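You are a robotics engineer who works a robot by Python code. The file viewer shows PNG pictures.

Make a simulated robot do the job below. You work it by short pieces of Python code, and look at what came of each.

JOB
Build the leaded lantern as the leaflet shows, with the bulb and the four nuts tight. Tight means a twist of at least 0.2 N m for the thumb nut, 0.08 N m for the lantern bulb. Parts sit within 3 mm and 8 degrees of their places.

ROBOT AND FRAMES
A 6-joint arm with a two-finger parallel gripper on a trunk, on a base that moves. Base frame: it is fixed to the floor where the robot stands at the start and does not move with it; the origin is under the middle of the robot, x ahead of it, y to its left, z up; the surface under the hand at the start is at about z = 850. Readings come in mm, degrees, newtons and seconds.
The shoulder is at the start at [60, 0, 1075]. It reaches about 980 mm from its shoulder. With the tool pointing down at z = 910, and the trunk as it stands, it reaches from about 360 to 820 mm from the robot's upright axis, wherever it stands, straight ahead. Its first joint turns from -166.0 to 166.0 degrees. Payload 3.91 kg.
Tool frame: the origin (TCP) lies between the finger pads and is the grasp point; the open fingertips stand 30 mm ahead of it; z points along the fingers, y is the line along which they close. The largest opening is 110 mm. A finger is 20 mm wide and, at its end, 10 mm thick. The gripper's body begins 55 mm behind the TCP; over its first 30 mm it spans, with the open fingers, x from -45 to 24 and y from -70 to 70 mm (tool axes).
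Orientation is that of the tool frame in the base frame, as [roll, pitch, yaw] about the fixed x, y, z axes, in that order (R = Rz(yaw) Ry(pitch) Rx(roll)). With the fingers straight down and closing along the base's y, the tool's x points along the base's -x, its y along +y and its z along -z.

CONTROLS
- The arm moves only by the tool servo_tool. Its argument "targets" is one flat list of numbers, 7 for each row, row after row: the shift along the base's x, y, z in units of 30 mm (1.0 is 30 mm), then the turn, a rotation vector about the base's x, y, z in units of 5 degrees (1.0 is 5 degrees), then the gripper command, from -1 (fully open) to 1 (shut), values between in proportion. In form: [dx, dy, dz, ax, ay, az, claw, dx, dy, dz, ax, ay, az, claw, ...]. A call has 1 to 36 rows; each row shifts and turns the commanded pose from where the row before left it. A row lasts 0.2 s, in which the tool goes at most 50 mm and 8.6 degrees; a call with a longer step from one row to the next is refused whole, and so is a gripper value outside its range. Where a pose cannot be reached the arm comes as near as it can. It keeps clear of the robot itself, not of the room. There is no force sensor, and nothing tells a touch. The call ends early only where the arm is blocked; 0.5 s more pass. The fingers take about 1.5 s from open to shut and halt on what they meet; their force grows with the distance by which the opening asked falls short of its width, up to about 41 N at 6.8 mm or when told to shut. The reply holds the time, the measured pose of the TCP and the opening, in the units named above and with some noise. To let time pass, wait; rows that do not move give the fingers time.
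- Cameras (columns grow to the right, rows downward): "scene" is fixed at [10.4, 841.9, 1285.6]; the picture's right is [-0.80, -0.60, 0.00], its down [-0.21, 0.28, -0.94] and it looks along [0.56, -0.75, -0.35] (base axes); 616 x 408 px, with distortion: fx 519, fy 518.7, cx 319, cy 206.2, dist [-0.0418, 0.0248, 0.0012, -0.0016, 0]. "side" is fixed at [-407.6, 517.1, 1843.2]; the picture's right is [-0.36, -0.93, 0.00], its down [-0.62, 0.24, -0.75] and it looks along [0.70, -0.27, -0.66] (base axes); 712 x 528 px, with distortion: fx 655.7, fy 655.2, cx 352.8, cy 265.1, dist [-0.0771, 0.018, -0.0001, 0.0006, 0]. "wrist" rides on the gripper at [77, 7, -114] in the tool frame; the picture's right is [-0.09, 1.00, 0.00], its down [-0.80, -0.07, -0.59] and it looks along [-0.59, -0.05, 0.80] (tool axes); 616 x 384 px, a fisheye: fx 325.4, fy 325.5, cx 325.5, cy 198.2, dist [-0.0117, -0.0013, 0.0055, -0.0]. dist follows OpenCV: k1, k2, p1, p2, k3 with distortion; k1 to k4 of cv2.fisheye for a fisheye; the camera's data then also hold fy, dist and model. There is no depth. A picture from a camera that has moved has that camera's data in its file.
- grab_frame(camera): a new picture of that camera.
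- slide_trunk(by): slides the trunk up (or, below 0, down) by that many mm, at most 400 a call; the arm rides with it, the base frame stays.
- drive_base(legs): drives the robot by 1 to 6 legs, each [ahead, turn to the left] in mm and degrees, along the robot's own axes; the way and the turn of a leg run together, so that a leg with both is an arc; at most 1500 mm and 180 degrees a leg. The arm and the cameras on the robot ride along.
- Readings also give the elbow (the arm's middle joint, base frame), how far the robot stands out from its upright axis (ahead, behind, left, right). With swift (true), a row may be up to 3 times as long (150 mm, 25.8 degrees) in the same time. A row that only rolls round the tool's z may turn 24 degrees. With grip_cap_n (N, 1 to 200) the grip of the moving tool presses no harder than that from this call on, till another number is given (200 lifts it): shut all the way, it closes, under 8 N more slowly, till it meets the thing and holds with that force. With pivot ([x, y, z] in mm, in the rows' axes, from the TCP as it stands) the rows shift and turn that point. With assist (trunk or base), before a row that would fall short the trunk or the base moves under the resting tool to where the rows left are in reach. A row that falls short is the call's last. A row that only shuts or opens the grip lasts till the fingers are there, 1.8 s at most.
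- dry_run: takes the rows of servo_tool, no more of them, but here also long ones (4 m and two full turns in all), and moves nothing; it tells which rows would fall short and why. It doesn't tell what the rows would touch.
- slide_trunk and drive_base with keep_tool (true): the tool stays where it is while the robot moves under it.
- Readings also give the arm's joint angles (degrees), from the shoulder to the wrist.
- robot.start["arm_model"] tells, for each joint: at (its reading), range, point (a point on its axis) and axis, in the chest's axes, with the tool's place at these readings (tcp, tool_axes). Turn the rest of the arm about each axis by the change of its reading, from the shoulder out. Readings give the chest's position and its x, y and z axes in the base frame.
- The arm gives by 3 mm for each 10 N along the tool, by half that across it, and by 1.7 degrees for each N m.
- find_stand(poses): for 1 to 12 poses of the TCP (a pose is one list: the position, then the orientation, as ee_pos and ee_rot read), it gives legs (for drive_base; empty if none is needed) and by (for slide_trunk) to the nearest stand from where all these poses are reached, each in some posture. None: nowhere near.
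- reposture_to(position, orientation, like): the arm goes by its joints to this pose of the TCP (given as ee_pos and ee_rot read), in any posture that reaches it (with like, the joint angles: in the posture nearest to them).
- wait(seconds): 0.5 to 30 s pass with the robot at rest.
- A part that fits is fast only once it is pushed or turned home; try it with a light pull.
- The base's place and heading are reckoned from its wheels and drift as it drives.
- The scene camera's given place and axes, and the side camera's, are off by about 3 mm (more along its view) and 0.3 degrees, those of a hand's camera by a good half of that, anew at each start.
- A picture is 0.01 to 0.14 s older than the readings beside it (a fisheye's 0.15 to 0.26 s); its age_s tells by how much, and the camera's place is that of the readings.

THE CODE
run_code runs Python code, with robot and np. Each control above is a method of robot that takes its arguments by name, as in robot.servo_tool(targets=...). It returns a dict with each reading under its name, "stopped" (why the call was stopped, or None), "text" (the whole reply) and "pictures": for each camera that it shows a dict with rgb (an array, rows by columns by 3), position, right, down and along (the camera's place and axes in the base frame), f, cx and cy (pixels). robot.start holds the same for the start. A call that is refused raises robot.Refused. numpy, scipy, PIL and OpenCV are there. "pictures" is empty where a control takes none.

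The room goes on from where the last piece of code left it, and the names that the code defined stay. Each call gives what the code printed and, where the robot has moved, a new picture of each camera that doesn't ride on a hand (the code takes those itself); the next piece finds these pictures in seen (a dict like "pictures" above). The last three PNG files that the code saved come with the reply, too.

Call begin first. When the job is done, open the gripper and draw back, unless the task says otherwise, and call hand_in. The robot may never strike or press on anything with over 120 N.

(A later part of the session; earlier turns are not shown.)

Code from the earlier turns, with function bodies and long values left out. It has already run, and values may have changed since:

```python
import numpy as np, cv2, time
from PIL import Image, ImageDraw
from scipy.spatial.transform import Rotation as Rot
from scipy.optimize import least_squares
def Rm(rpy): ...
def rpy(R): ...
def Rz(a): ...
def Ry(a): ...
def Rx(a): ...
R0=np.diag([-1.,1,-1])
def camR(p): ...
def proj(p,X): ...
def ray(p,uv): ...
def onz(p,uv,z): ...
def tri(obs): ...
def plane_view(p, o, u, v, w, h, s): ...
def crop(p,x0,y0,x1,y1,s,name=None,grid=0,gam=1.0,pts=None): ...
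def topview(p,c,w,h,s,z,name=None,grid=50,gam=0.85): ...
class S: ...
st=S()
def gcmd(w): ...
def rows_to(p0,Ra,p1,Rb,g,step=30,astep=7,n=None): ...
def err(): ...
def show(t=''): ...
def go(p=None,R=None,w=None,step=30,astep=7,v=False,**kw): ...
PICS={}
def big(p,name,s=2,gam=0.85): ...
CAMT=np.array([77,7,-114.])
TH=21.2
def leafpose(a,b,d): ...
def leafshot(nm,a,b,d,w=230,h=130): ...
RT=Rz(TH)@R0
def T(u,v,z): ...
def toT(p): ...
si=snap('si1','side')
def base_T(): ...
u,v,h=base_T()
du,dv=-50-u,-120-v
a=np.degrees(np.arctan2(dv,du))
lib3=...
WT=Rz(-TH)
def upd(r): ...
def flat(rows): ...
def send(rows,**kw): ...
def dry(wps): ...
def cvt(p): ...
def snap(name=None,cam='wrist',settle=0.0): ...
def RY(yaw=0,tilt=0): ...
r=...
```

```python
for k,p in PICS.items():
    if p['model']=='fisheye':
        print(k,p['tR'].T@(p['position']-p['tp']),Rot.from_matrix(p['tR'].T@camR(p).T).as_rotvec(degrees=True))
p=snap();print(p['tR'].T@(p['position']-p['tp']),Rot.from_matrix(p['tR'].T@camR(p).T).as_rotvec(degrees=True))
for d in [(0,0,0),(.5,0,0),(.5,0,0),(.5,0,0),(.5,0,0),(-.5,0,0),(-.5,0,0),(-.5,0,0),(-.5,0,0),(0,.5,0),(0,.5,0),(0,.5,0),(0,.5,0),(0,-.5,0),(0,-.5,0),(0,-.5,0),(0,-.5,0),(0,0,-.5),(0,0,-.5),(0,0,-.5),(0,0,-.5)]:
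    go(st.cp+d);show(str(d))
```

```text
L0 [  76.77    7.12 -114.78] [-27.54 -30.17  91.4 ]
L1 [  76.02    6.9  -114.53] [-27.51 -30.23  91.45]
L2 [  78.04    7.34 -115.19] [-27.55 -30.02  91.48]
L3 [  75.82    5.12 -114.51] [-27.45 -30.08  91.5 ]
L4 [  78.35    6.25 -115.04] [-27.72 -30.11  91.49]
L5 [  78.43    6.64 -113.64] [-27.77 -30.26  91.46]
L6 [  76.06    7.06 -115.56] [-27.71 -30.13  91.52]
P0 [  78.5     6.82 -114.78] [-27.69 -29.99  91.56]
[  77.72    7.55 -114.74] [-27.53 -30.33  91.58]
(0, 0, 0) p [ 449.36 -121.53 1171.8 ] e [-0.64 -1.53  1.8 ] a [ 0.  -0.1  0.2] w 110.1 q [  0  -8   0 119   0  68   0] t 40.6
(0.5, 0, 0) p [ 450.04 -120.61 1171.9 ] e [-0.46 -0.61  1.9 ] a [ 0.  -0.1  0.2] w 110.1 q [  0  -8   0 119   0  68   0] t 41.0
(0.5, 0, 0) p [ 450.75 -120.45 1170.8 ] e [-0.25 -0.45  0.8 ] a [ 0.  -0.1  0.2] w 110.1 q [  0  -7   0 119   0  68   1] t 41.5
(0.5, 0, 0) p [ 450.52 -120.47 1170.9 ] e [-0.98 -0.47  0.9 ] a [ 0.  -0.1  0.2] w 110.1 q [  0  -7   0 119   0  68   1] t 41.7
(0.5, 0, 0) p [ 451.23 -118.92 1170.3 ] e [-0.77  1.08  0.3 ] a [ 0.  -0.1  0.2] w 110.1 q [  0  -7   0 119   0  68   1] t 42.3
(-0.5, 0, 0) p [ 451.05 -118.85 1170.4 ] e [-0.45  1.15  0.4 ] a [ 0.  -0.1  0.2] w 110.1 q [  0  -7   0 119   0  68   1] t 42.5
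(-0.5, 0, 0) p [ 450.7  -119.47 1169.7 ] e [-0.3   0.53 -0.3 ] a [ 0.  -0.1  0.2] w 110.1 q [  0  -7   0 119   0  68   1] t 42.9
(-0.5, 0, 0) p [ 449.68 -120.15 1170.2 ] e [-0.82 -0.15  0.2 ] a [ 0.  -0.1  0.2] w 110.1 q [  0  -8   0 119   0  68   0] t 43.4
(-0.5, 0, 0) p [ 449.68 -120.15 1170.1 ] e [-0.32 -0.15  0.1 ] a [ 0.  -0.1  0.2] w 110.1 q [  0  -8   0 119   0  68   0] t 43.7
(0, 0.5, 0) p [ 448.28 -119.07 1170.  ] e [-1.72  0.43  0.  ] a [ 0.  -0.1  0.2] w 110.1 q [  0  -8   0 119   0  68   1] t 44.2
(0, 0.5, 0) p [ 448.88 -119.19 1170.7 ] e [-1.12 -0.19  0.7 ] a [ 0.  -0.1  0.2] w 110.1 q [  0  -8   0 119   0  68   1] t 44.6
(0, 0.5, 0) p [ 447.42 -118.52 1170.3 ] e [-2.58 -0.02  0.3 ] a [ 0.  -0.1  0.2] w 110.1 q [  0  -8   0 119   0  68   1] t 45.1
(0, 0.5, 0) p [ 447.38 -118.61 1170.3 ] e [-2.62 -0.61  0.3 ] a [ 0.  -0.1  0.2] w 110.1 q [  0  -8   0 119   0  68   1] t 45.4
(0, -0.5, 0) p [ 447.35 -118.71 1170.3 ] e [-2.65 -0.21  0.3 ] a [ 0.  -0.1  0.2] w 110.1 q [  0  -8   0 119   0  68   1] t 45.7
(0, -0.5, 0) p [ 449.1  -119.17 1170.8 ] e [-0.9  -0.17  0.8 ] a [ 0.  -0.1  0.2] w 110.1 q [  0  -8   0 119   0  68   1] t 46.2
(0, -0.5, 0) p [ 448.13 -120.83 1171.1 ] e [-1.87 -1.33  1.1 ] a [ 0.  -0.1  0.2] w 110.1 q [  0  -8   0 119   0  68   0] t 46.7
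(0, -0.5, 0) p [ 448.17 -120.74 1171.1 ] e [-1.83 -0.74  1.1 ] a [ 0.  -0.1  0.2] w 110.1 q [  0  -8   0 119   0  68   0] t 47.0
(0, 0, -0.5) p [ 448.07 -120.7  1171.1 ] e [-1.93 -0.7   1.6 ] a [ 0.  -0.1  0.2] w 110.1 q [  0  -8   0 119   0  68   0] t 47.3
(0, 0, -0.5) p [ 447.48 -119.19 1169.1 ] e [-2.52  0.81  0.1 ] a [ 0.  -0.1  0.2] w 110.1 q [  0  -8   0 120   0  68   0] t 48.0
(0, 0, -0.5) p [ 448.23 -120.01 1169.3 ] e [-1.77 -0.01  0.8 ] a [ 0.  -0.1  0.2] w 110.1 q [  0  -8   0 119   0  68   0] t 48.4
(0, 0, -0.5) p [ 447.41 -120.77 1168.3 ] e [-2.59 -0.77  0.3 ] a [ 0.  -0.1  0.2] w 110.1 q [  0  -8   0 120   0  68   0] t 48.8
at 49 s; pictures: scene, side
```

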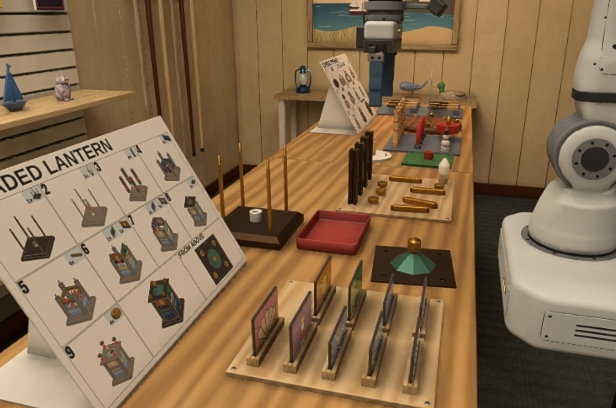

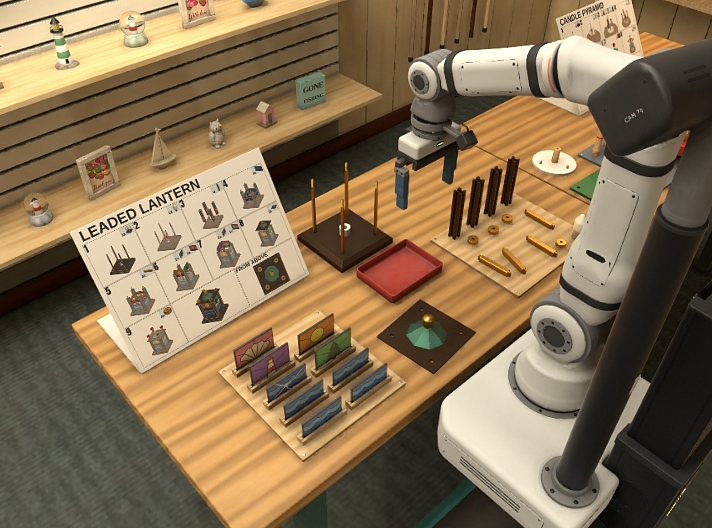

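```python
for d in [(0,0,0),(.5,0,0),(.5,0,0),(.5,0,0),(-.5,0,0),(-.5,0,0),(-.5,0,0),(0,.5,0),(0,.5,0),(0,.5,0),(0,-.5,0),(0,-.5,0),(0,-.5,0),(0,0,-.5),(0,0,-.5),(20,0,0),(0,-20,0),(0,0,-20),(-20,0,0),(0,20,0),(0,0,20)]:
    go(st.cp+d);p=snap();q=snap(settle=.5)
    print(d,st.cR.T@(p['position']-st.cp),st.cR.T@(q['position']-st.cp),Rot.from_matrix(st.cR.T@camR(q).T).as_rotvec(degrees=True),err()[0])
for k,p in PICS.items():
    if p['model']=='fisheye':
        print(k,p['cR'].T@(p['position']-p['cp']),Rot.from_matrix(p['cR'].T@camR(p).T).as_rotvec(degrees=True))
```

```text
(0, 0, 0) [  79.51    6.11 -114.4 ] [  79.51    6.11 -114.4 ] [-27.72 -30.32  91.37] [-2.59 -0.77  0.4 ]
(0.5, 0, 0) [  78.84    7.48 -114.5 ] [  79.06    7.46 -114.6 ] [-27.67 -30.27  91.42] [-2.04  0.01 -0.2 ]
(0.5, 0, 0) [  79.79    6.59 -116.3 ] [  79.6     6.51 -116.3 ] [-27.58 -30.23  91.37] [-2.53 -1.61 -0.5 ]
(0.5, 0, 0) [  80.1     6.51 -116.3 ] [  80.2     6.55 -116.3 ] [-27.58 -30.23  91.37] [-3.03 -1.61 -0.5 ]
(-0.5, 0, 0) [  79.7     6.55 -116.3 ] [  79.7     6.55 -116.3 ] [-27.58 -30.23  91.37] [-2.53 -1.61 -0.5 ]
(-0.5, 0, 0) [  79.68    7.81 -115.6 ] [  79.4    7.7 -115.6] [-27.68 -30.24  91.32] [-2.62  0.45  0.1 ]
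(-0.5, 0, 0) [  78.9    7.7 -115.6] [  78.9    7.7 -115.6] [-27.68 -30.24  91.32] [-2.12  0.45  0.1 ]
(0, 0.5, 0) [  78.51    7.37 -115.1 ] [  78.6     7.41 -115.2 ] [-27.74 -30.22  91.34] [-2.7   0.39 -0.1 ]
(0, 0.5, 0) [  78.51    6.87 -115.2 ] [  78.51    6.87 -115.1 ] [-27.74 -30.22  91.34] [-2.7  -0.11 -0.1 ]
(0, 0.5, 0) [  78.51    6.37 -115.2 ] [  78.51    6.37 -115.1 ] [-27.74 -30.22  91.35] [-2.7  -0.61 -0.2 ]
(0, -0.5, 0) [  78.51    6.87 -115.2 ] [  78.51    6.87 -115.2 ] [-27.74 -30.22  91.34] [-2.7  -0.11 -0.1 ]
(0, -0.5, 0) [  78.09    6.24 -117.2 ] [  78.14    6.37 -117.1 ] [-27.57 -30.28  91.29] [-0.45 -1.56  2.6 ]
(0, -0.5, 0) [  78.14    6.87 -117.1 ] [  78.14    6.87 -117.1 ] [-27.58 -30.27  91.28] [-0.55 -1.02  2.6 ]
(0, 0, -0.5) [  79.06    7.01 -114.9 ] [  79.06    7.01 -114.9 ] [-27.65 -30.27  91.32] [-1.66  0.8   1.6 ]
(0, 0, -0.5) [  79.06    7.01 -115.4 ] [  79.15    7.05 -115.4 ] [-27.66 -30.27  91.32] [-1.66  0.8   2.1 ]
(20, 0, 0) [  78.91    7.78 -114.7 ] [  78.59    7.23 -114.5 ] [-27.65 -30.22  91.25] [-1.92  0.55 -0.5 ]
(0, -20, 0) [  79.15    6.42 -114.5 ] [  79.18    6.64 -114.4 ] [-27.67 -30.39  91.34] [-1.58 -0.71 -0.5 ]
(0, 0, -20) [  77.88    7.21 -115.4 ] [  77.79    7.18 -115.6 ] [-27.65 -30.26  91.3 ] [-1.58  0.14  2.4 ]
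(-20, 0, 0) [  78.56    5.9  -115.  ] [  78.46    5.87 -115.3 ] [-27.63 -30.26  91.33] [-1.14 -1.07 -0.6 ]
(0, 20, 0) [  78.26    7.13 -115.9 ] [  78.39    7.07 -116.  ] [-27.64 -30.3   91.35] [-1.55 -0.85  0.3 ]
(0, 0, 20) [  80.49    6.07 -114.9 ] [  80.59    6.1  -114.7 ] [-27.67 -30.39  91.22] [-2.41 -0.3  -0.1 ]
L0 [  75.6     6.29 -116.37] [-27.52 -29.71  91.55]
L1 [  75.6     7.95 -115.92] [-27.67 -30.07  91.6 ]
L2 [  76.93    7.23 -115.47] [-27.71 -29.86  91.63]
L3 [  78.31    3.44 -114.64] [-27.62 -29.92  91.65]
L4 [  78.56    5.69 -116.03] [-27.64 -30.03  91.51]
L5 [  77.47    6.14 -114.42] [-27.61 -30.11  91.5 ]
L6 [  77.22    7.45 -116.47] [-27.54 -29.98  91.55]
P0 [  78.25    6.76 -116.8 ] [-27.55 -29.96  91.45]
at 69 s; pictures: scene, side
```

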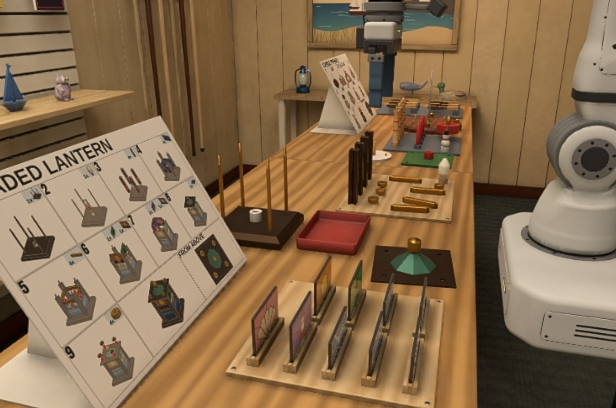

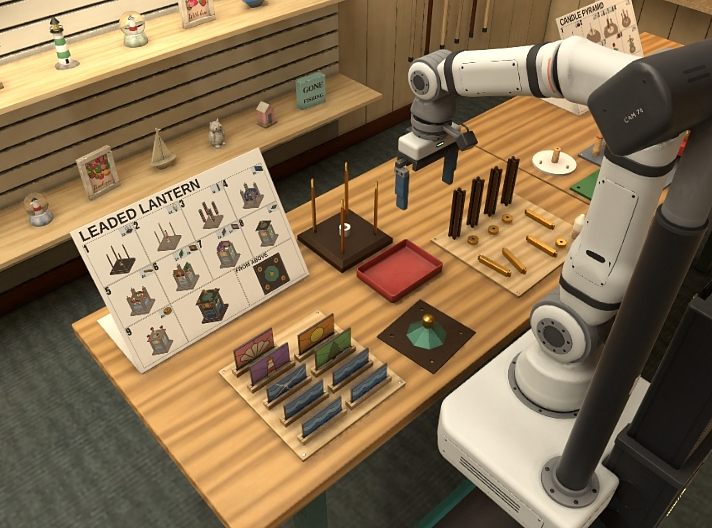

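```python
LOG=[]
_send=send
def send(rows,**kw):
    r=_send(rows,**kw); e,a=err(); LOG.append((st.cp.copy(),st.cR.copy(),st.p.copy(),st.R.copy(),np.array(st.q),st.r['time'])); return r
go([740,-166,1090],RY(0));p=snap('B0',settle=.5);big(p,'a.png');show()
go([660,-450,1070],RY(0));p=snap('Q0',settle=.5);big(p,'b.png');show()
go([500,-480,1060],RY(0));p=snap('Q1',settle=.5);big(p,'c.png');show()
```

```text
p [ 737.52 -165.61 1090.8 ] e [-2.48  0.39  0.8 ] a [ 0.  -0.1  0.2] w 110.1 q [ 4 37  0 71  0 72 -4] t 71.8
 p [ 657.15 -451.92 1069.5 ] e [-2.85 -1.92 -0.5 ] a [ 0.  -0.1  0.2] w 110.1 q [ 31  39   0  70   0  70 -31] t 74.7
 p [ 498.72 -480.14 1060.4 ] e [-1.28 -0.14  0.4 ] a [ 0.  -0.1  0.2] w 110.1 q [ 43  24   0  98   0  59 -42] t 76.8
at 77 s; pictures: scene, side, a.png, b.png, c.png
```

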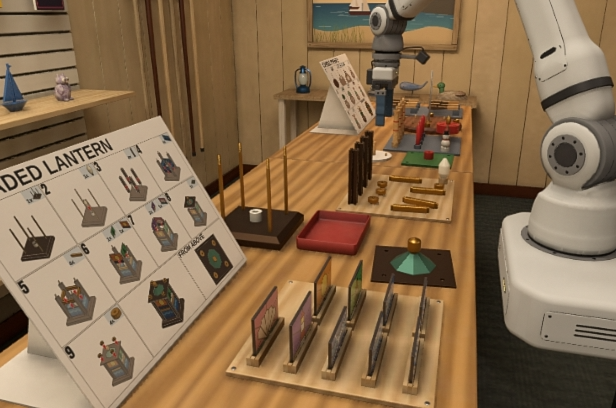

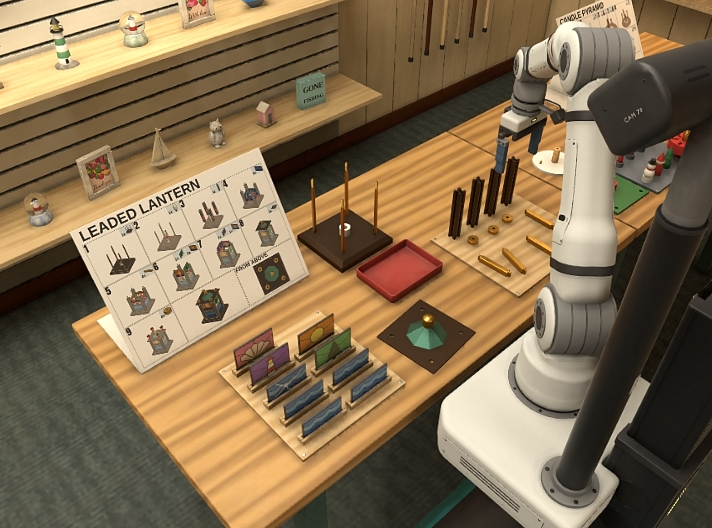

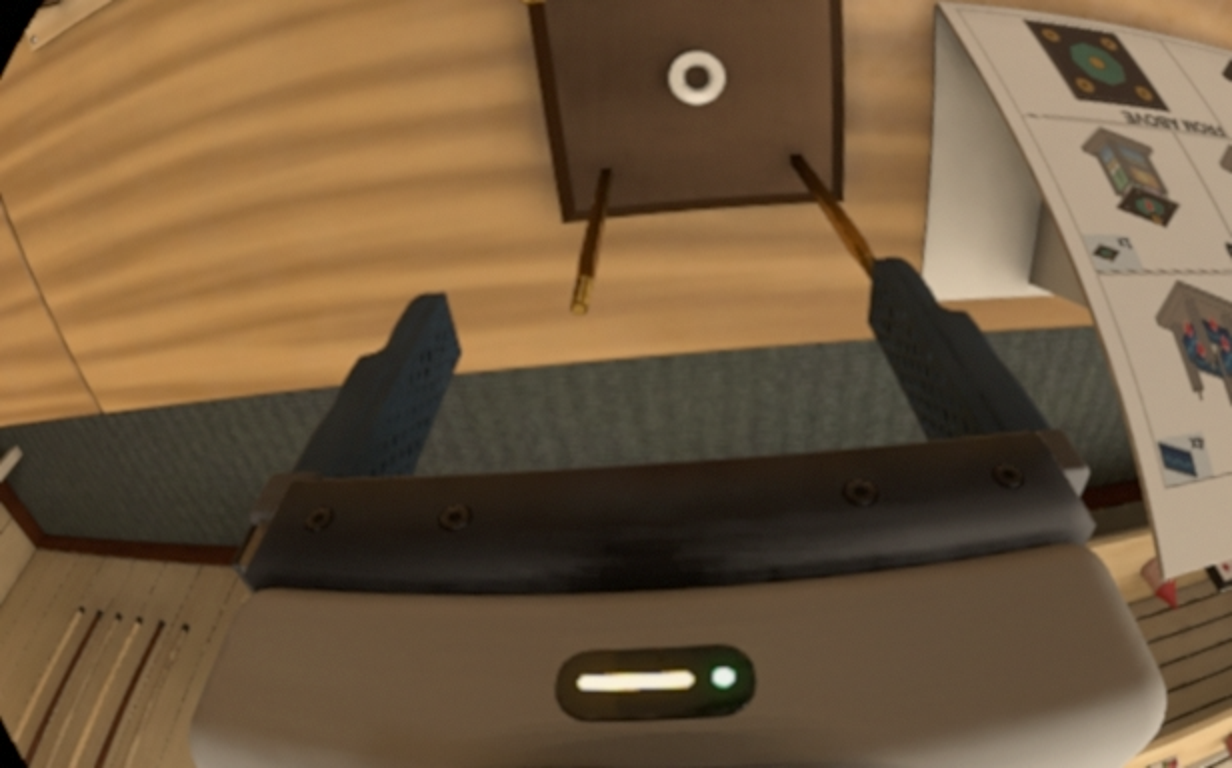

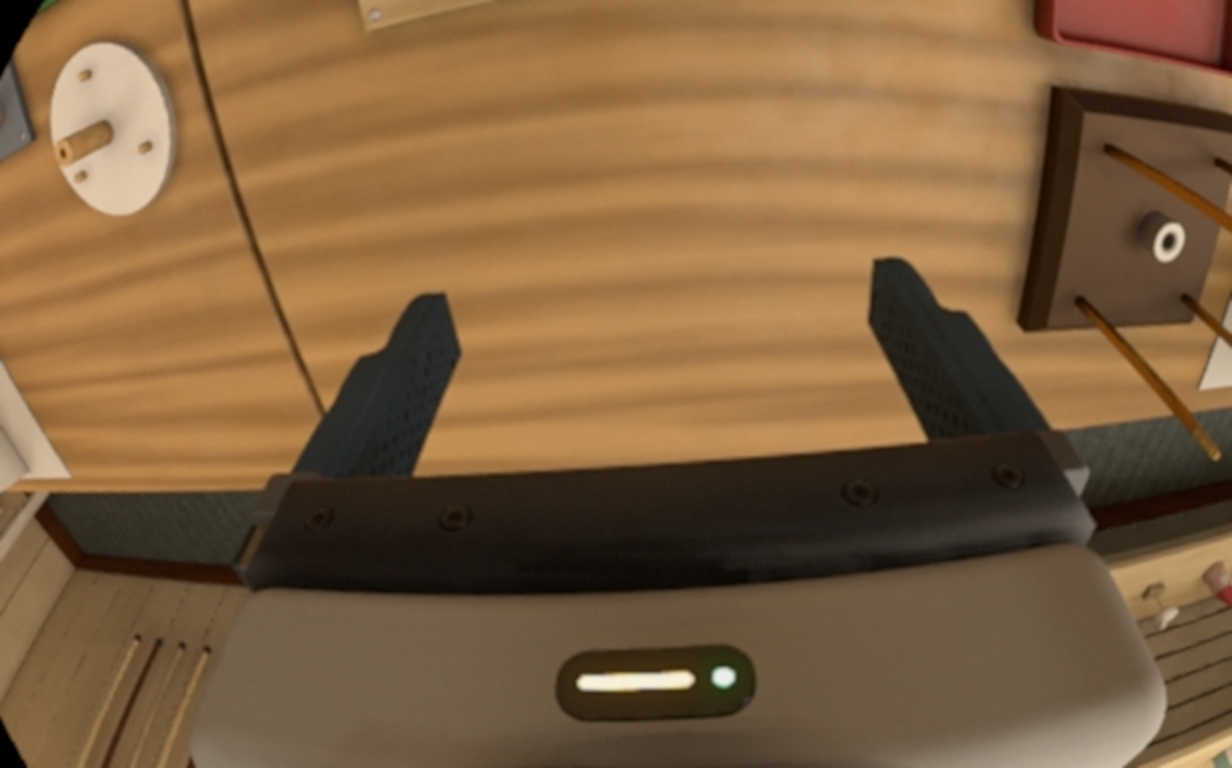

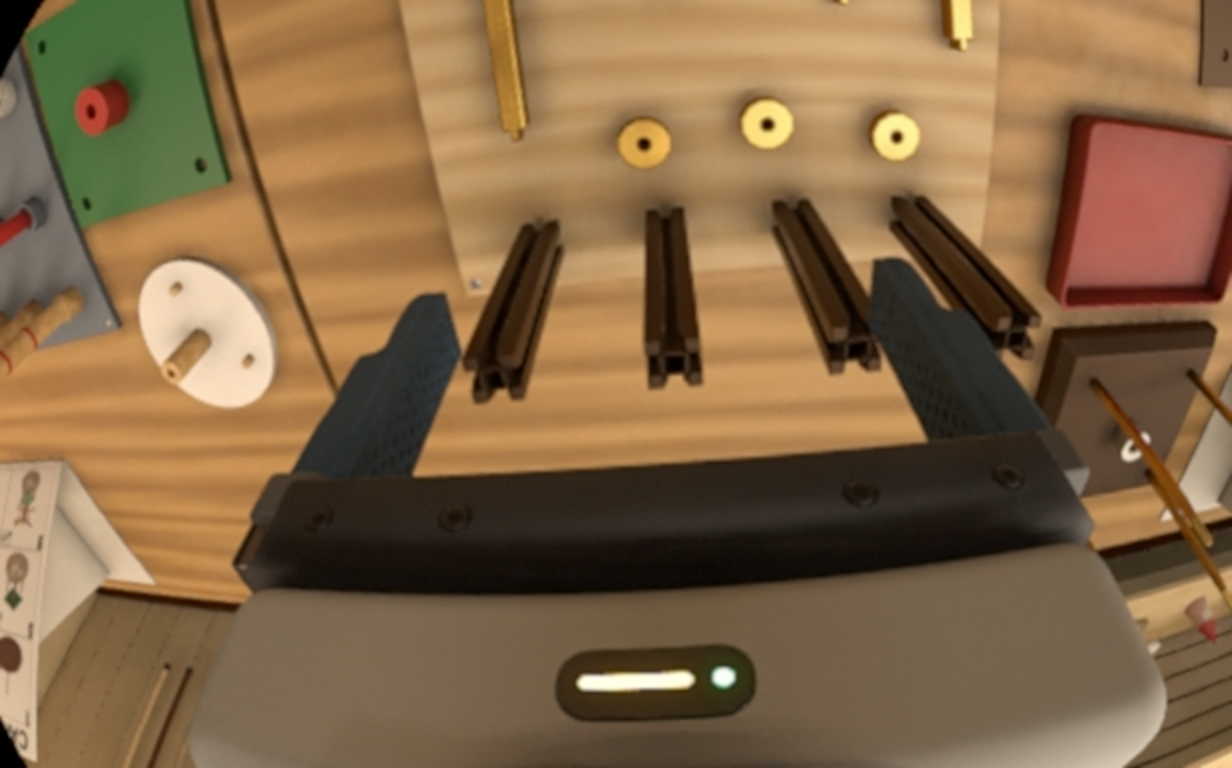

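```python
p=PICS['B0'];print(onz(p,[(348.3,38.5)],892))
p=PICS['Q1'];print(onz(p,[(322,71.5),(383.5,62),(448,68.3)],868))
C0=np.array([500,-440,868.])
def viewpose(C,yaw,tilt,z,ang=20,side=0):
    R=RY(yaw,tilt); d=R@np.array([-np.sin(np.radians(ang)),np.tan(np.radians(side)),np.cos(np.radians(ang))])
    off=R@CAMT; t=(C[2]-(z+off[2]))/d[2]
    return np.array(C)-t*d-off,R
CAL=[]
for i,(yaw,tilt,z,ang,side) in enumerate([(0,0,1045,15,0),(0,0,1045,28,0),(0,0,1045,15,20),(0,0,1045,15,-20),(0,0,1130,15,0),(0,-15,1050,25,0),(0,15,1070,12,0),(45,0,1050,18,0),(90,0,1045,22,0),(90,0,1120,15,10),(45,0,1060,25,-15),(-45,0,1050,18,0),(-90,0,1045,22,0),(-135,0,1045,20,0),(-170,0,1045,20,0),(-90,0,1120,15,-10)]):
    P,R=viewpose(C0,yaw,tilt,z,ang,side)
    go(P,R);p=snap('C%d'%i,settle=.5);CAL.append(p);show(i)
ims=[p['rgb'][:250] for p in CAL]
Image.fromarray(np.vstack([np.hstack(ims[i:i+3]) for i in range(0,15,3)])).save('a.png')
```

```text
[[ 707.53 -142.02  892.  ]]
[[ 499.08 -484.04  868.  ]
 [ 493.2  -424.84  868.  ]
 [ 500.16 -359.22  868.  ]]
0 p [ 497.59 -448.49 1046.3 ] e [-1.44 -1.49  1.3 ] a [ 0.  -0.1  0.2] w 110.1 q [ 40  22   0 103   0  55 -40] t 78.0
1 p [ 419.77 -447.27 1045.9 ] e [-2.51 -0.27  0.9 ] a [ 0.  -0.1  0.2] w 110.1 q [ 46  15   0 114   0  51 -46] t 79.6
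2 p [ 497.54 -557.02 1045.3 ] e [-1.49 -0.37  0.3 ] a [ 0.  -0.1  0.2] w 110.1 q [ 49  32   0  88   0  61 -48] t 81.5
3 p [ 496.57 -337.73 1044.7 ] e [-2.45 -0.38 -0.3 ] a [ 0.  -0.1  0.2] w 110.1 q [ 29  14   0 115   0  51 -29] t 84.0
4 p [ 473.32 -447.45 1129.1 ] e [-2.93 -0.45 -0.9 ] a [ 0.  -0.1  0.2] w 110.1 q [ 42  14   0 100   0  66 -42] t 85.9
5 p [ 486.23 -447.63 1048.2 ] e [-3.62 -0.63 -1.8 ] a [-0.19 -0.    0.25] w 110.1 q [ 37  26   0  97 -10  69 -32] t 87.4
6 p [ 452.86 -447.66 1071.6 ] e [-2.14 -0.66  1.6 ] a [-0.19  0.2  -0.15] w 110.1 q [ 48  12   0 115  16  44 -58] t 89.3
7 p [ 487.9  -459.11 1048.4 ] e [-3.49 -0.6  -1.6 ] a [ 0.21 -0.07 -0.1 ] w 110.1 q [ 42  22   0 102   0  56 -86] t 91.5
8 p [ 504.33 -482.   1046.4 ] e [-2.67 -1.43  1.4 ] a [0.1 0.2 0. ] w 110.1 q [  42   25    0   98    0   57 -132] t 93.8
9 p [ 570.89 -462.77 1119.7 ] e [-2.92 -1.7  -0.3 ] a [0.1 0.1 0. ] w 110.1 q [  37   27    0   83    0   70 -126] t 95.5
10 p [ 391.48 -427.82 1060.6 ] e [-3.05 -0.39  0.6 ] a [ 0.07  0.07 -0.1 ] w 110.1 q [ 47   9   0 119   0  52 -91] t 97.8
11 p [ 477.73 -431.67 1049.4 ] e [-3.76 -0.28 -0.6 ] a [0.07 0.07 0.  ] w 110.1 q [ 40  19   0 108   0  54   5] t 101.3
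12 p [ 490.82 -399.85 1045.3 ] e [-2.18 -0.42  0.3 ] a [ 0.3 -0.2 -0.2] w 110.1 q [ 36  18   0 110   0  52  54] t 103.6
13 p [ 512.75 -415.22 1045.4 ] e [-2.75 -0.62  0.4 ] a [-0.07  0.07 -0.1 ] w 110.1 q [ 36  21   0 105   0  54 100] t 105.9
14 p [ 524.15 -429.51 1044.9 ] e [-3.11 -1.43 -0.1 ] a [-0.04  0.2   0.2 ] w 110.1 q [ 37  23   0 101   0  56 134] t 107.8
15 p [ 558.13 -420.71 1117.4 ] e [-1.68 -1.78 -2.6 ] a [-0.2  0.1 -0.2] w 110.1 q [34 22  0 91  0 67 57] t 111.0
at 111 s; pictures: scene, side, a.png
```

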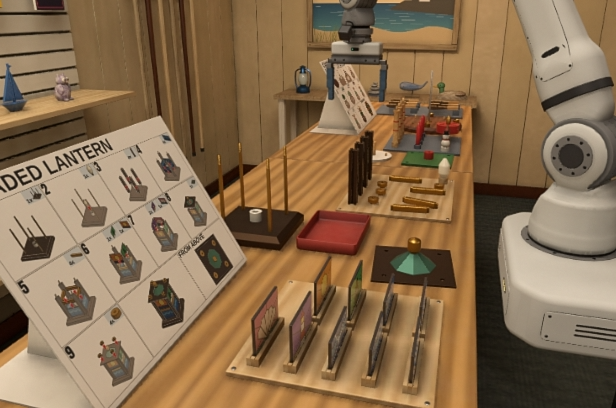

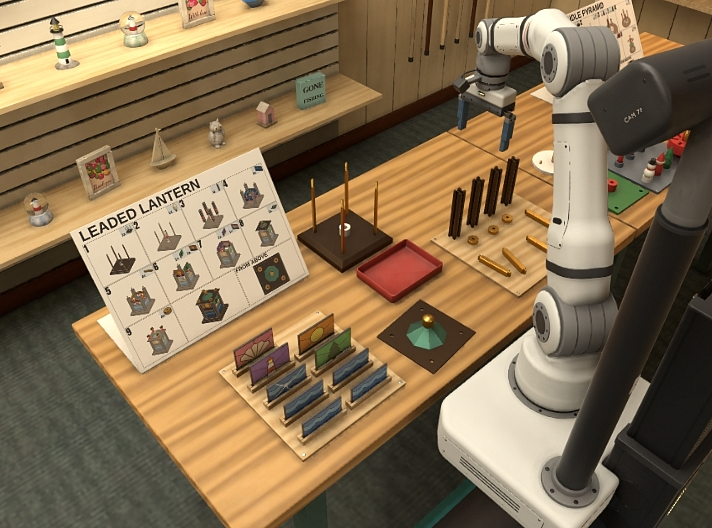

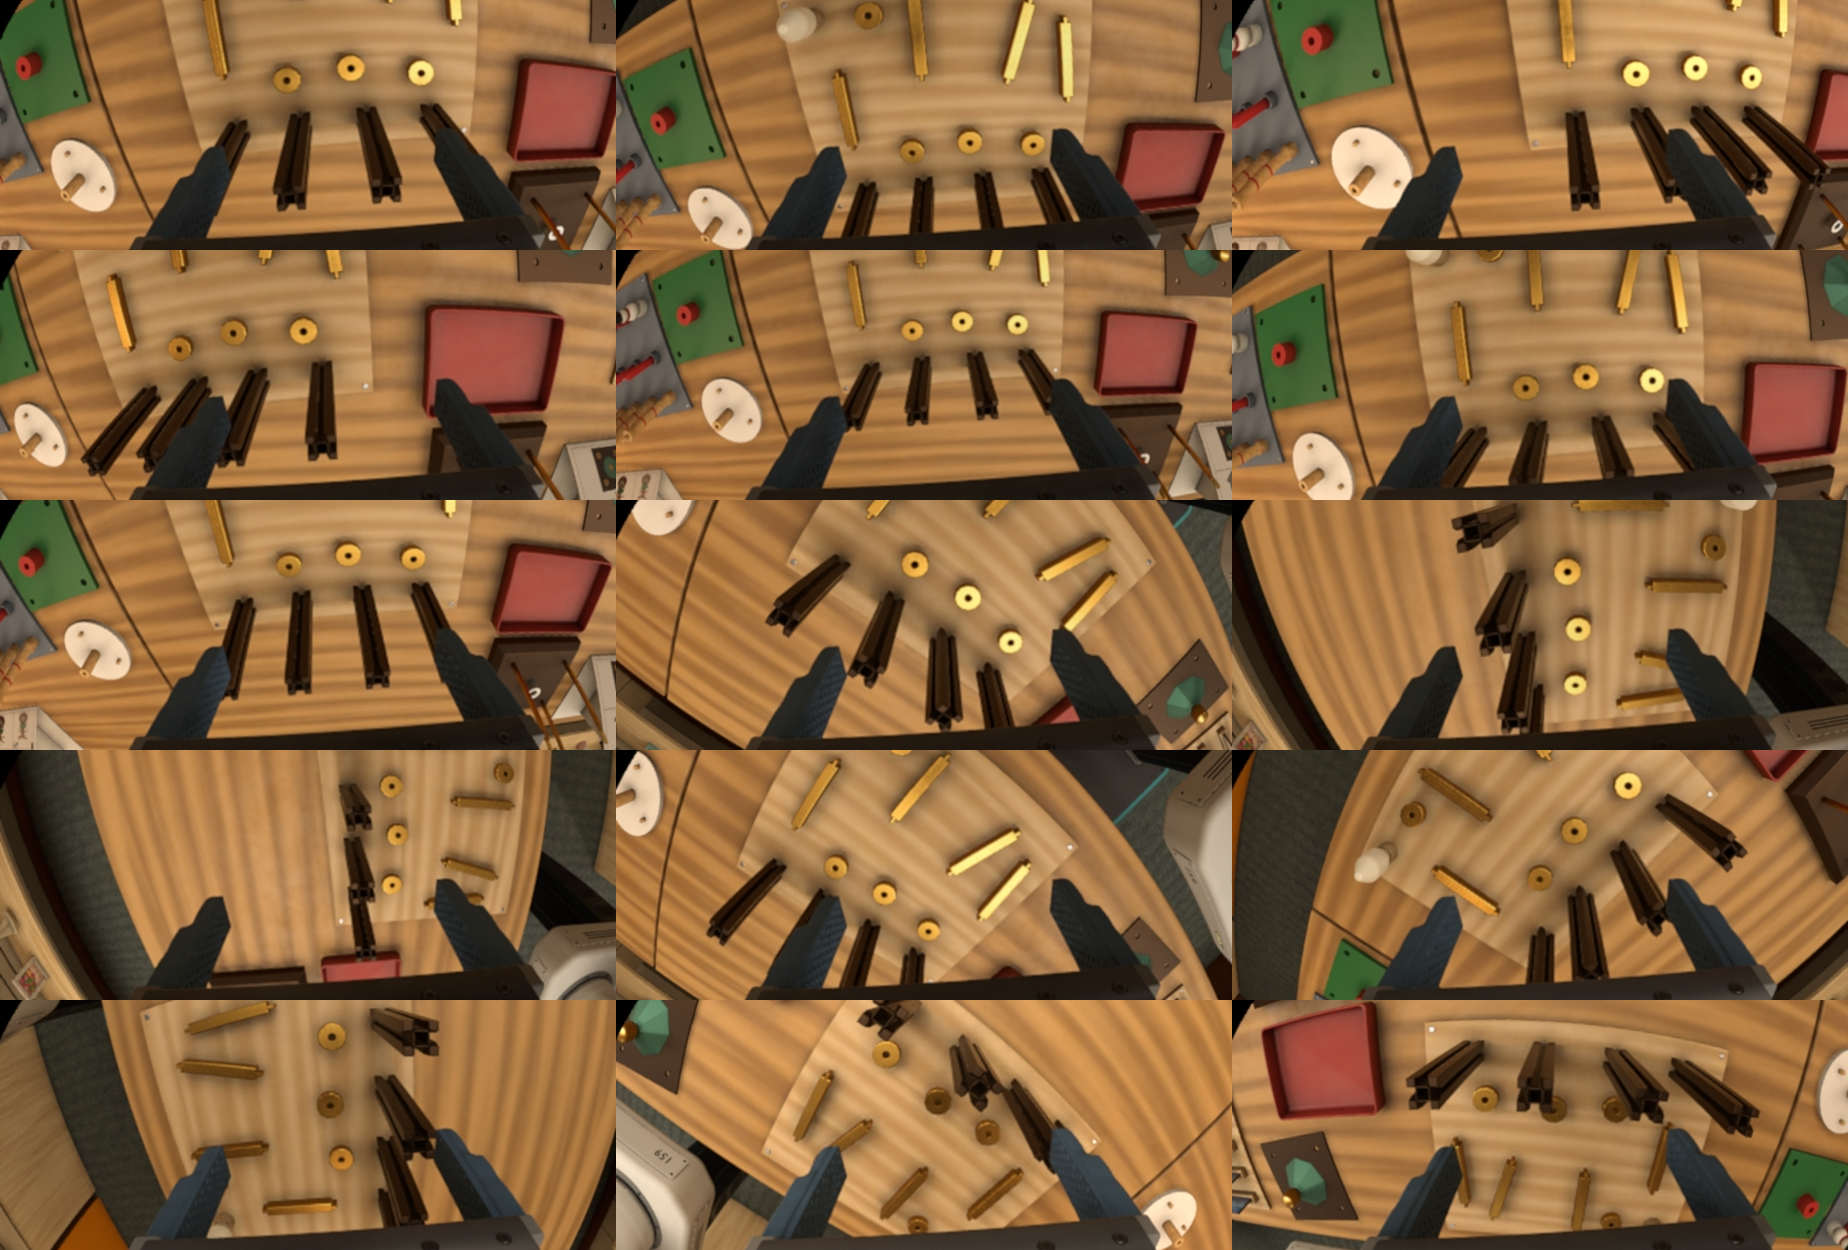

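```python
def gray(p): return p['rgb'].astype(float)@np.array([.45,.45,.1])
def blob(p,uv,r,search=5,sign=1,G=None):
    # centre of a dark (sign=1) round spot of radius ~r px
    g=(gray(p) if G is None else G)*sign
    d=cv2.GaussianBlur(g,(0,0),r*1.3)-cv2.GaussianBlur(g,(0,0),r*.6)
    x,y=int(round(uv[0])),int(round(uv[1]))
    if x<search+3*r or y<search+2*r or x>g.shape[1]-search-3*r: return None,0
    w=d[y-search:y+search+1,x-search:x+search+1];j,i=np.unravel_index(w.argmax(),w.shape)
    c=np.array([x-search+i,y-search+j],float)
    yy,xx=np.mgrid[0:g.shape[0],0:g.shape[1]]
    for it in range(6):
        rr=np.hypot(xx-c[0],yy-c[1]);ring=(rr>r*1.7)&(rr<r*2.4)
        bg=np.median(g[ring]);m=rr<r*1.8;lo=g[m].min();th=bg-.25*(bg-lo)
        wt=np.clip(th-g,0,.5*(bg-lo))*m
        c=np.array([(wt*xx).sum(),(wt*yy).sum()])/wt.sum()
    return c,bg-lo
NUT=np.array([[499,-484,868],[493.2,-424.8,868],[500.2,-359.2,868],[330,-512,868.]])
print(onz(CAL[1],[(252.5,15.5)],868));NUT[3]=onz(CAL[1],[(252.5,15.5)],868)[0]
obs=[];tiles=[]
for i,p in enumerate(CAL):
    row=[]
    for j,X in enumerate(NUT):
        uv=proj(p,X)[0];t=np.zeros((96,96,3),np.uint8)
        if 12<uv[1]<225 and 20<uv[0]<600:
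            r=3.0*325/np.linalg.norm(X-p['position'])
            c,k=blob(p,uv,r,6)
            if c is not None:
                x,y=int(c[0]),int(c[1])
                if y>=12:
                    t=np.array(crop(p,x-12,y-12,x+12,y+12,4,pts=[c]));obs.append((i,j,c,k))
        row.append(t)
    tiles.append(np.vstack(row))
Image.fromarray(np.hstack(tiles)).save('a.png')
```

```text
[[ 355.47 -505.53  868.  ]]
at 111 s; pictures: a.png
```

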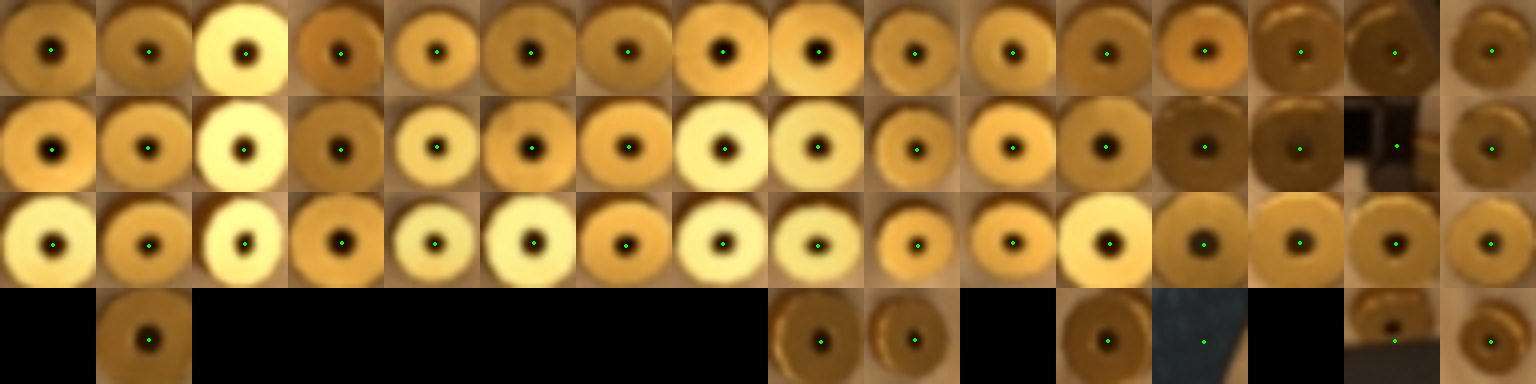

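```python
bad={(14,0),(14,1),(13,0),(13,1),(12,3),(14,3)}
ob=[o for o in obs if (o[0],o[1]) not in bad]
HE0=np.r_[77.2,7,-114.8,-27.6,-30.15,91.48]
def withpose(p,P,R,he):
    q=dict(p);q['position']=P+R@he[:3];M=R@Rot.from_rotvec(he[3:6],degrees=True).as_matrix()
    q['right'],q['down'],q['along']=M[:,0],M[:,1],M[:,2];return q
Rn=Rot.from_rotvec(HE0[3:],degrees=True).as_matrix()
def poseof(p,mode):
    if mode=='cmd': return p['cp'],p['cR']
    if mode=='ee': return p['tp'],p['tR']
    R=camR(p).T@Rn.T;return p['position']-R@HE0[:3],R
for mode in('cmd','ee','cam'):
    def res(x):
        he=x[:6];X=x[6:].reshape(-1,3)
        return np.concatenate([proj(withpose(CAL[i],*poseof(CAL[i],mode),he),X[j])[0]-c for i,j,c,k in ob]+[(he[:3]-HE0[:3])/1.5*.3,(he[3:]-HE0[3:])/.2*.3])
    s=least_squares(res,np.r_[HE0,NUT.ravel()]);rr=s.fun[:-6].reshape(-1,2)
    print(mode,s.x[:6],s.x[6:].reshape(-1,3),rr.std(0))
    if mode=='cmd':
        sol=s
        for i in range(16): print(i,np.array([r for r,o in zip(rr,ob) if o[0]==i]).ravel())
        print(np.sqrt(np.diag(np.linalg.inv(s.jac.T@s.jac)))*.3)
E=np.array([l[2]-l[0] for l in LOG]);print(E.mean(0),E.std(0))
A=np.array([Rot.from_matrix(l[1].T@l[3]).as_rotvec(degrees=True) for l in LOG]);print(A.mean(0),A.std(0))
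```

```text
cmd [  80.34    3.56 -116.27  -28.03  -30.12   91.33] [[ 499.93 -485.82  869.8 ]
 [ 493.35 -426.36  869.94]
 [ 500.19 -360.28  870.03]
 [ 357.28 -507.79  869.12]] [0.5  0.88]
0 [-0.58  2.11 -0.53  1.9  -0.12  1.67]
1 [0.28 1.41 0.44 1.4  0.61 1.25 0.08 1.01]
2 [ 0.34  0.5   0.15  0.34 -0.07  0.29]
3 [-0.18 -0.24 -0.31 -0.26 -0.18 -0.37]
4 [ 0.13 -0.2   0.06 -0.28 -0.02 -0.4 ]
5 [-0.19 -0.66 -0.38 -0.8  -0.42 -1.05]
6 [-0.85 -1.05 -0.58 -0.95 -0.14 -0.77]
7 [0.48 0.44 0.26 0.6  0.2  0.84]
8 [-0.15 -0.11 -0.02 -0.02 -0.12  0.12 -0.15 -0.27]
9 [ 0.22 -0.01  0.09  0.09 -0.03  0.24 -0.15 -0.  ]
10 [ 0.41 -0.5   0.47 -0.34  0.49 -0.09]
11 [-1.03 -1.18 -1.16 -1.35 -0.98 -1.48 -1.04 -1.34]
12 [ 0.36 -1.21  0.61 -0.88  0.72 -1.41]
13 [0.66 0.02]
14 [1.43 0.68]
15 [-0.03  0.8   0.22  0.65  0.45  0.62  0.3   0.3 ]
[0.41 0.38 0.5  0.08 0.07 0.04 0.11 0.1  0.54 0.1  0.09 0.53 0.11 0.11 0.53 0.24 0.21 0.66]
ee [  81.14    4.77 -119.92  -27.92  -30.42   91.43] [[ 497.23 -486.74  873.25]
 [ 490.82 -427.13  873.1 ]
 [ 497.63 -361.02  873.47]
 [ 353.89 -508.27  872.57]] [0.4  0.48]
cam [  80.66    6.06 -118.4   -27.73  -30.34   91.55] [[ 496.52 -485.97  871.13]
 [ 490.24 -426.27  871.03]
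 [ 497.48 -360.22  870.86]
 [ 353.04 -507.26  870.84]] [0.42 0.7 ]
[-2.53 -0.76  0.06] [0.73 0.54 1.03]
[-0.03 -0.04 -0.06] [0.13 0.13 0.19]
at 111 s; pictures: none, as the robot has not moved
```

```python
NUT=sol.x[6:].reshape(-1,3);HE=sol.x[:6]
P,R=viewpose(C0,0,0,1045,15,0)
def nutuv(p):
    q=withpose(p,p['cp'],p['cR'],HE);o=[]
    for X in NUT[:3]:
        c,k=blob(p,proj(q,X)[0],3.2,6);o.append(c)
    return np.array(o)
ref=nutuv(CAL[0]);print(ref.ravel())
for d,yaw in [((0,0,30),0),((30,0,0),0),((-30,0,0),0),((0,30,0),0),((0,-30,0),0),((0,0,30),0),((0,0,-8),0),((0,0,0),30),((0,0,0),-30),((0,250,60),0),((0,0,30),0),((-80,0,30),0),((0,0,30),0)]:
    go(P+d,RY(yaw));go(P,R);p=snap(settle=.5);u=nutuv(p)-ref
    print(d,yaw,u.mean(0),u[2,1]-u[0,1],err()[0],p['position']-P-R@HE0[:3],st.r['robot x, y, heading'],st.r['chest position'],st.q)
```

```text
[286.21  80.12 350.49  67.97 420.81  72.86]
(0, 0, 30) 0 [-1.46  1.59] -0.4925059305988242 [-2.17 -0.89 -0.1 ] [-1.05 -0.79 -0.4 ] [85.6, -98.1, 21.8] [86.6, -99.1, 1074.0] [40.2, 21.8, 0.0, 103.4, 0.0, 54.8, -39.6]
(30, 0, 0) 0 [-0.8   1.32] -0.37608902528855026 [-1.23 -0.39 -1.6 ] [-2.16 -0.04 -1.  ] [85.6, -98.1, 21.8] [86.6, -99.1, 1074.0] [40.2, 21.9, 0.0, 103.4, 0.0, 54.7, -39.6]
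(-30, 0, 0) 0 [-0.69  2.77] -0.440411735945446 [-2.34 -0.5  -1.3 ] [-3.49 -0.71 -0.1 ] [85.6, -98.1, 21.8] [86.6, -99.1, 1074.0] [40.3, 21.8, 0.0, 103.5, 0.0, 54.7, -39.8]
(0, 30, 0) 0 [-0.56  0.65] -0.35402481157041166 [-0.3  -0.22 -0.6 ] [-0.96 -0.83  0.1 ] [85.6, -98.1, 21.8] [86.6, -99.7, 1074.2] [40.2, 22.0, 0.0, 103.2, 0.0, 54.8, -39.7]
(0, -30, 0) 0 [0.02 0.63] -0.40012125322211034 [-1.89 -0.46 -1.  ] [-0.81 -0.46 -0.1 ] [85.6, -98.1, 21.8] [87.5, -99.1, 1074.6] [40.2, 22.0, 0.0, 103.2, 0.0, 54.8, -39.6]
(0, 0, 30) 0 [-0.87  2.01] -0.34800183092256987 [-1.22 -0.93 -1.5 ] [-2.95 -0.7  -0.7 ] [85.6, -98.1, 21.8] [87.6, -99.2, 1074.6] [40.2, 21.8, 0.0, 103.4, 0.0, 54.7, -39.7]
(0, 0, -8) 0 [-0.61  1.87] -0.44473215517868425 [-1.72 -1.38 -1.6 ] [-2.22 -1.31 -1.8 ] [85.6, -98.1, 21.8] [87.6, -99.2, 1074.6] [40.2, 22.0, 0.0, 103.4, 0.0, 54.6, -39.7]
(0, 0, 0) 30 [-0.15  3.01] -1.011804715569994 [-3.04 -1.19 -2.2 ] [-3.23 -0.59 -1.8 ] [85.6, -98.1, 21.8] [87.6, -99.2, 1074.6] [40.3, 21.9, 0.0, 103.5, 0.0, 54.7, -39.5]
(0, 0, 0) -30 [0.3  3.13] -0.15062506951854004 [-2.98 -1.32 -1.3 ] [-3.62 -1.62 -1.1 ] [85.6, -98.1, 21.8] [87.6, -99.2, 1074.6] [40.4, 22.0, 0.0, 103.4, 0.0, 54.8, -39.8]
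(0, 250, 60) 0 [0.42 2.07] -0.25518638674036254 [-2.55 -1.6  -0.3 ] [-2.88 -1.37 -1.5 ] [85.6, -98.1, 21.8] [87.6, -99.3, 1074.6] [40.3, 22.0, 0.0, 103.2, 0.0, 54.9, -39.7]
(0, 0, 30) 0 [1.24 2.4 ] -0.1569466344816135 [-2.8  -4.18 -1.2 ] [-1.78 -2.12 -1.3 ] [85.6, -98.1, 21.8] [87.6, -99.3, 1074.6] [40.4, 22.0, 0.0, 103.1, 0.0, 55.0, -39.8]
(-80, 0, 30) 0 [-0.33  1.72] -0.40999057164148667 [-1.81 -1.89 -2.6 ] [-1.14 -1.3  -2.6 ] [85.6, -98.1, 21.8] [87.6, -99.2, 1074.6] [40.2, 22.2, 0.0, 103.3, 0.0, 54.7, -39.6]
(0, 0, 30) 0 [0.08 1.68] -0.36372409566743613 [-1.5  -0.82 -1.2 ] [-2.17 -2.29 -0.4 ] [85.6, -98.1, 21.8] [87.6, -99.3, 1074.6] [40.3, 22.1, 0.0, 103.1, 0.0, 54.9, -39.7]
at 143 s; pictures: scene, side
```

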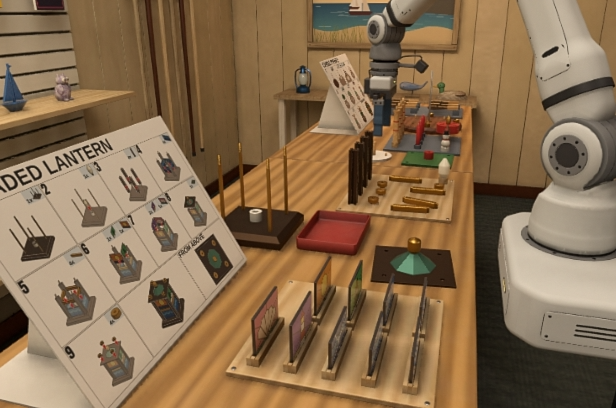

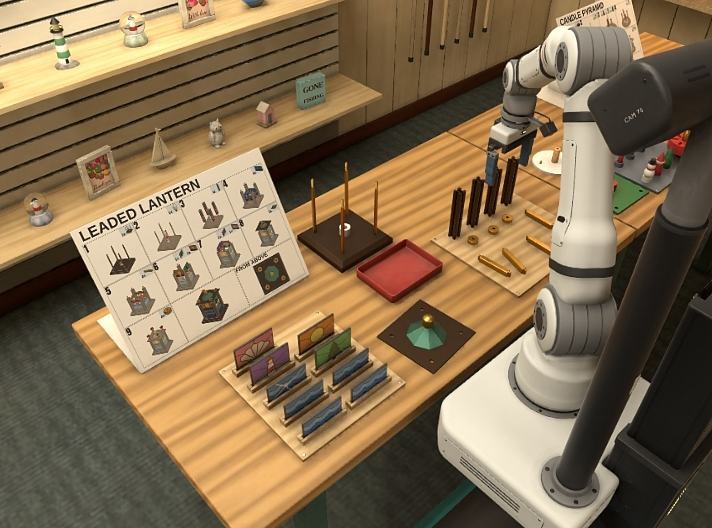

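```python
def meas(p):
    return nutuv(p)
p=snap();ref=meas(p);P0=st.cp.copy()
for d in [(0,0,0),(0,0,0),(0,.3,0),(0,.3,0),(0,.3,0),(0,.3,0),(0,.3,0),(0,.3,0),(0,-.3,0),(0,-.3,0),(0,-.3,0),(0,-.3,0),(0,-.3,0),(0,-.3,0),(.5,0,0),(.5,0,0),(.5,0,0),(.5,0,0),(-1,0,0),(-1,0,0),(-1,0,0),(1,0,0),(0,0,2),(0,0,-2),(0,0,2),(0,0,-2)]:
    go(st.cp+d);p=snap(settle=.5);u=(meas(p)-ref).mean(0)/1.08
    print(st.cp-P0,'img u,v',np.array([-u[1],-u[0]]),'ee',st.p-P0,'cam',p['position']-P0-R@HE0[:3],st.q,st.r['time'])
```

```text
[0. 0. 0.] img u,v [ 0.03 -0.01] ee [-1.52 -0.6  -1.4 ] cam [-2.19 -2.07 -0.5 ] [40.2, 22.1, 0.0, 103.1, 0.0, 54.9, -39.7] 143.9
[0. 0. 0.] img u,v [ 0.04 -0.03] ee [-1.56 -0.7  -1.4 ] cam [-2.19 -2.07 -0.5 ] [40.2, 22.1, 0.0, 103.1, 0.0, 54.9, -39.7] 144.7
[0.  0.3 0. ] img u,v [ 0.05 -0.03] ee [-1.56 -0.7  -1.4 ] cam [-2.19 -2.07 -0.5 ] [40.2, 22.1, 0.0, 103.1, 0.0, 54.9, -39.7] 145.5
[0.  0.6 0. ] img u,v [-1.22  0.55] ee [-2.96 -1.55 -1.  ] cam [-3.01 -1.43 -1.9 ] [40.3, 21.9, 0.0, 103.4, 0.0, 54.8, -39.7] 146.6
[0.  0.9 0. ] img u,v [-1.13  0.52] ee [-2.92 -1.45 -1.  ] cam [-2.98 -1.33 -1.9 ] [40.3, 21.9, 0.0, 103.4, 0.0, 54.8, -39.7] 147.3
[0.  1.2 0. ] img u,v [-1.14  0.53] ee [-2.92 -1.45 -1.  ] cam [-2.98 -1.33 -1.9 ] [40.3, 21.9, 0.0, 103.4, 0.0, 54.8, -39.7] 148.1
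[0.  1.5 0. ] img u,v [-1.45  1.5 ] ee [-3.02  1.05 -0.9 ] cam [-3.25 -0.37  0.1 ] [40.2, 21.8, 0.0, 103.5, 0.0, 54.8, -39.6] 149.0
[0.  1.8 0. ] img u,v [-1.2   1.54] ee [-3.02  1.05 -0.9 ] cam [-3.15 -0.41  0.1 ] [40.2, 21.8, 0.0, 103.5, 0.0, 54.8, -39.6] 149.8
[0.  1.5 0. ] img u,v [-1.21  1.54] ee [-3.02  1.05 -0.9 ] cam [-3.15 -0.41  0.1 ] [40.2, 21.8, 0.0, 103.5, 0.0, 54.8, -39.6] 150.6
[0.  1.2 0. ] img u,v [-0.17  1.78] ee [-2.15  1.36 -1.6 ] cam [-2.16  0.49 -1.4 ] [40.1, 21.9, 0.0, 103.4, 0.0, 54.8, -39.5] 151.6
[0.  0.9 0. ] img u,v [-0.24  1.81] ee [-2.15  1.36 -1.6 ] cam [-2.16  0.49 -1.4 ] [40.1, 21.9, 0.0, 103.4, 0.0, 54.8, -39.5] 152.3
[0.  0.6 0. ] img u,v [-1.17  1.52] ee [-3.46 -0.07 -1.8 ] cam [-2.97 -0.48 -1.8 ] [40.2, 21.9, 0.0, 103.5, 0.0, 54.8, -39.6] 153.2
[0.  0.3 0. ] img u,v [-1.16  1.52] ee [-3.46 -0.07 -1.8 ] cam [-2.97 -0.48 -1.8 ] [40.2, 21.9, 0.0, 103.5, 0.0, 54.8, -39.6] 154.0
[0. 0. 0.] img u,v [-1.16  1.52] ee [-3.46 -0.07 -1.8 ] cam [-2.97 -0.48 -1.8 ] [40.2, 21.9, 0.0, 103.5, 0.0, 54.8, -39.6] 154.8
[0.5 0.  0. ] img u,v [-0.71  0.43] ee [-2.89 -0.82 -1.4 ] cam [-2.57 -1.39 -1.5 ] [40.2, 22.0, 0.0, 103.4, 0.0, 54.8, -39.7] 155.8
[1. 0. 0.] img u,v [-0.77  0.49] ee [-2.89 -0.82 -1.4 ] cam [-2.57 -1.39 -1.5 ] [40.2, 22.0, 0.0, 103.4, 0.0, 54.8, -39.7] 156.5
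[1.5 0.  0. ] img u,v [ 0.82 -0.09] ee [-0.74 -0.8  -0.6 ] cam [ 0.19 -2.02 -0.5 ] [40.2, 22.1, 0.0, 103.0, 0.0, 55.0, -39.6] 157.5
[2. 0. 0.] img u,v [ 0.78 -0.08] ee [-0.55 -0.87 -1.  ] cam [ 0.37 -2.1  -0.9 ] [40.2, 22.2, 0.0, 103.0, 0.0, 55.0, -39.6] 158.4
[1. 0. 0.] img u,v [-0.01 -0.48] ee [-1.91 -2.17 -1.3 ] cam [-0.92 -2.67 -1.5 ] [40.3, 22.1, 0.0, 103.1, 0.0, 54.9, -39.7] 159.4
[0. 0. 0.] img u,v [-1.25  0.15] ee [-2.32 -2.11 -2.7 ] cam [-2.64 -1.57 -0.8 ] [40.3, 22.0, 0.0, 103.4, 0.0, 54.8, -39.7] 160.5
[-1.  0.  0.] img u,v [-2.05 -0.29] ee [-4.15 -3.23 -1.5 ] cam [-3.31 -1.1  -0.6 ] [40.4, 21.9, 0.0, 103.5, 0.0, 54.7, -39.8] 161.4
[0. 0. 0.] img u,v [-1.71  0.78] ee [-3.05 -0.12 -0.9 ] cam [-4.08 -1.12 -0.2 ] [40.3, 21.8, 0.0, 103.5, 0.0, 54.8, -39.7] 162.6
[0. 0. 2.] img u,v [-1.08  0.86] ee [-2.66 -0.48 -0.1 ] cam [-2.1 -2.1  0.7] [40.3, 21.7, 0.0, 103.4, 0.0, 55.0, -39.7] 163.5
[0. 0. 0.] img u,v [-1.52  0.75] ee [-2.46 -1.63 -0.5 ] cam [-3.91 -0.97 -0.  ] [40.3, 21.9, 0.0, 103.5, 0.0, 54.8, -39.7] 164.5
[0. 0. 2.] img u,v [0.04 1.17] ee [-2.68 -0.26  0.7 ] cam [-2.19 -0.14  1.  ] [40.2, 21.8, 0.0, 103.2, 0.0, 55.1, -39.6] 165.5
[0. 0. 0.] img u,v [-0.72  0.96] ee [-1.49  0.03 -1.1 ] cam [-1.82  0.26 -1.3 ] [40.2, 21.9, 0.0, 103.4, 0.0, 54.8, -39.6] 166.7
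at 167 s; pictures: scene, side
```

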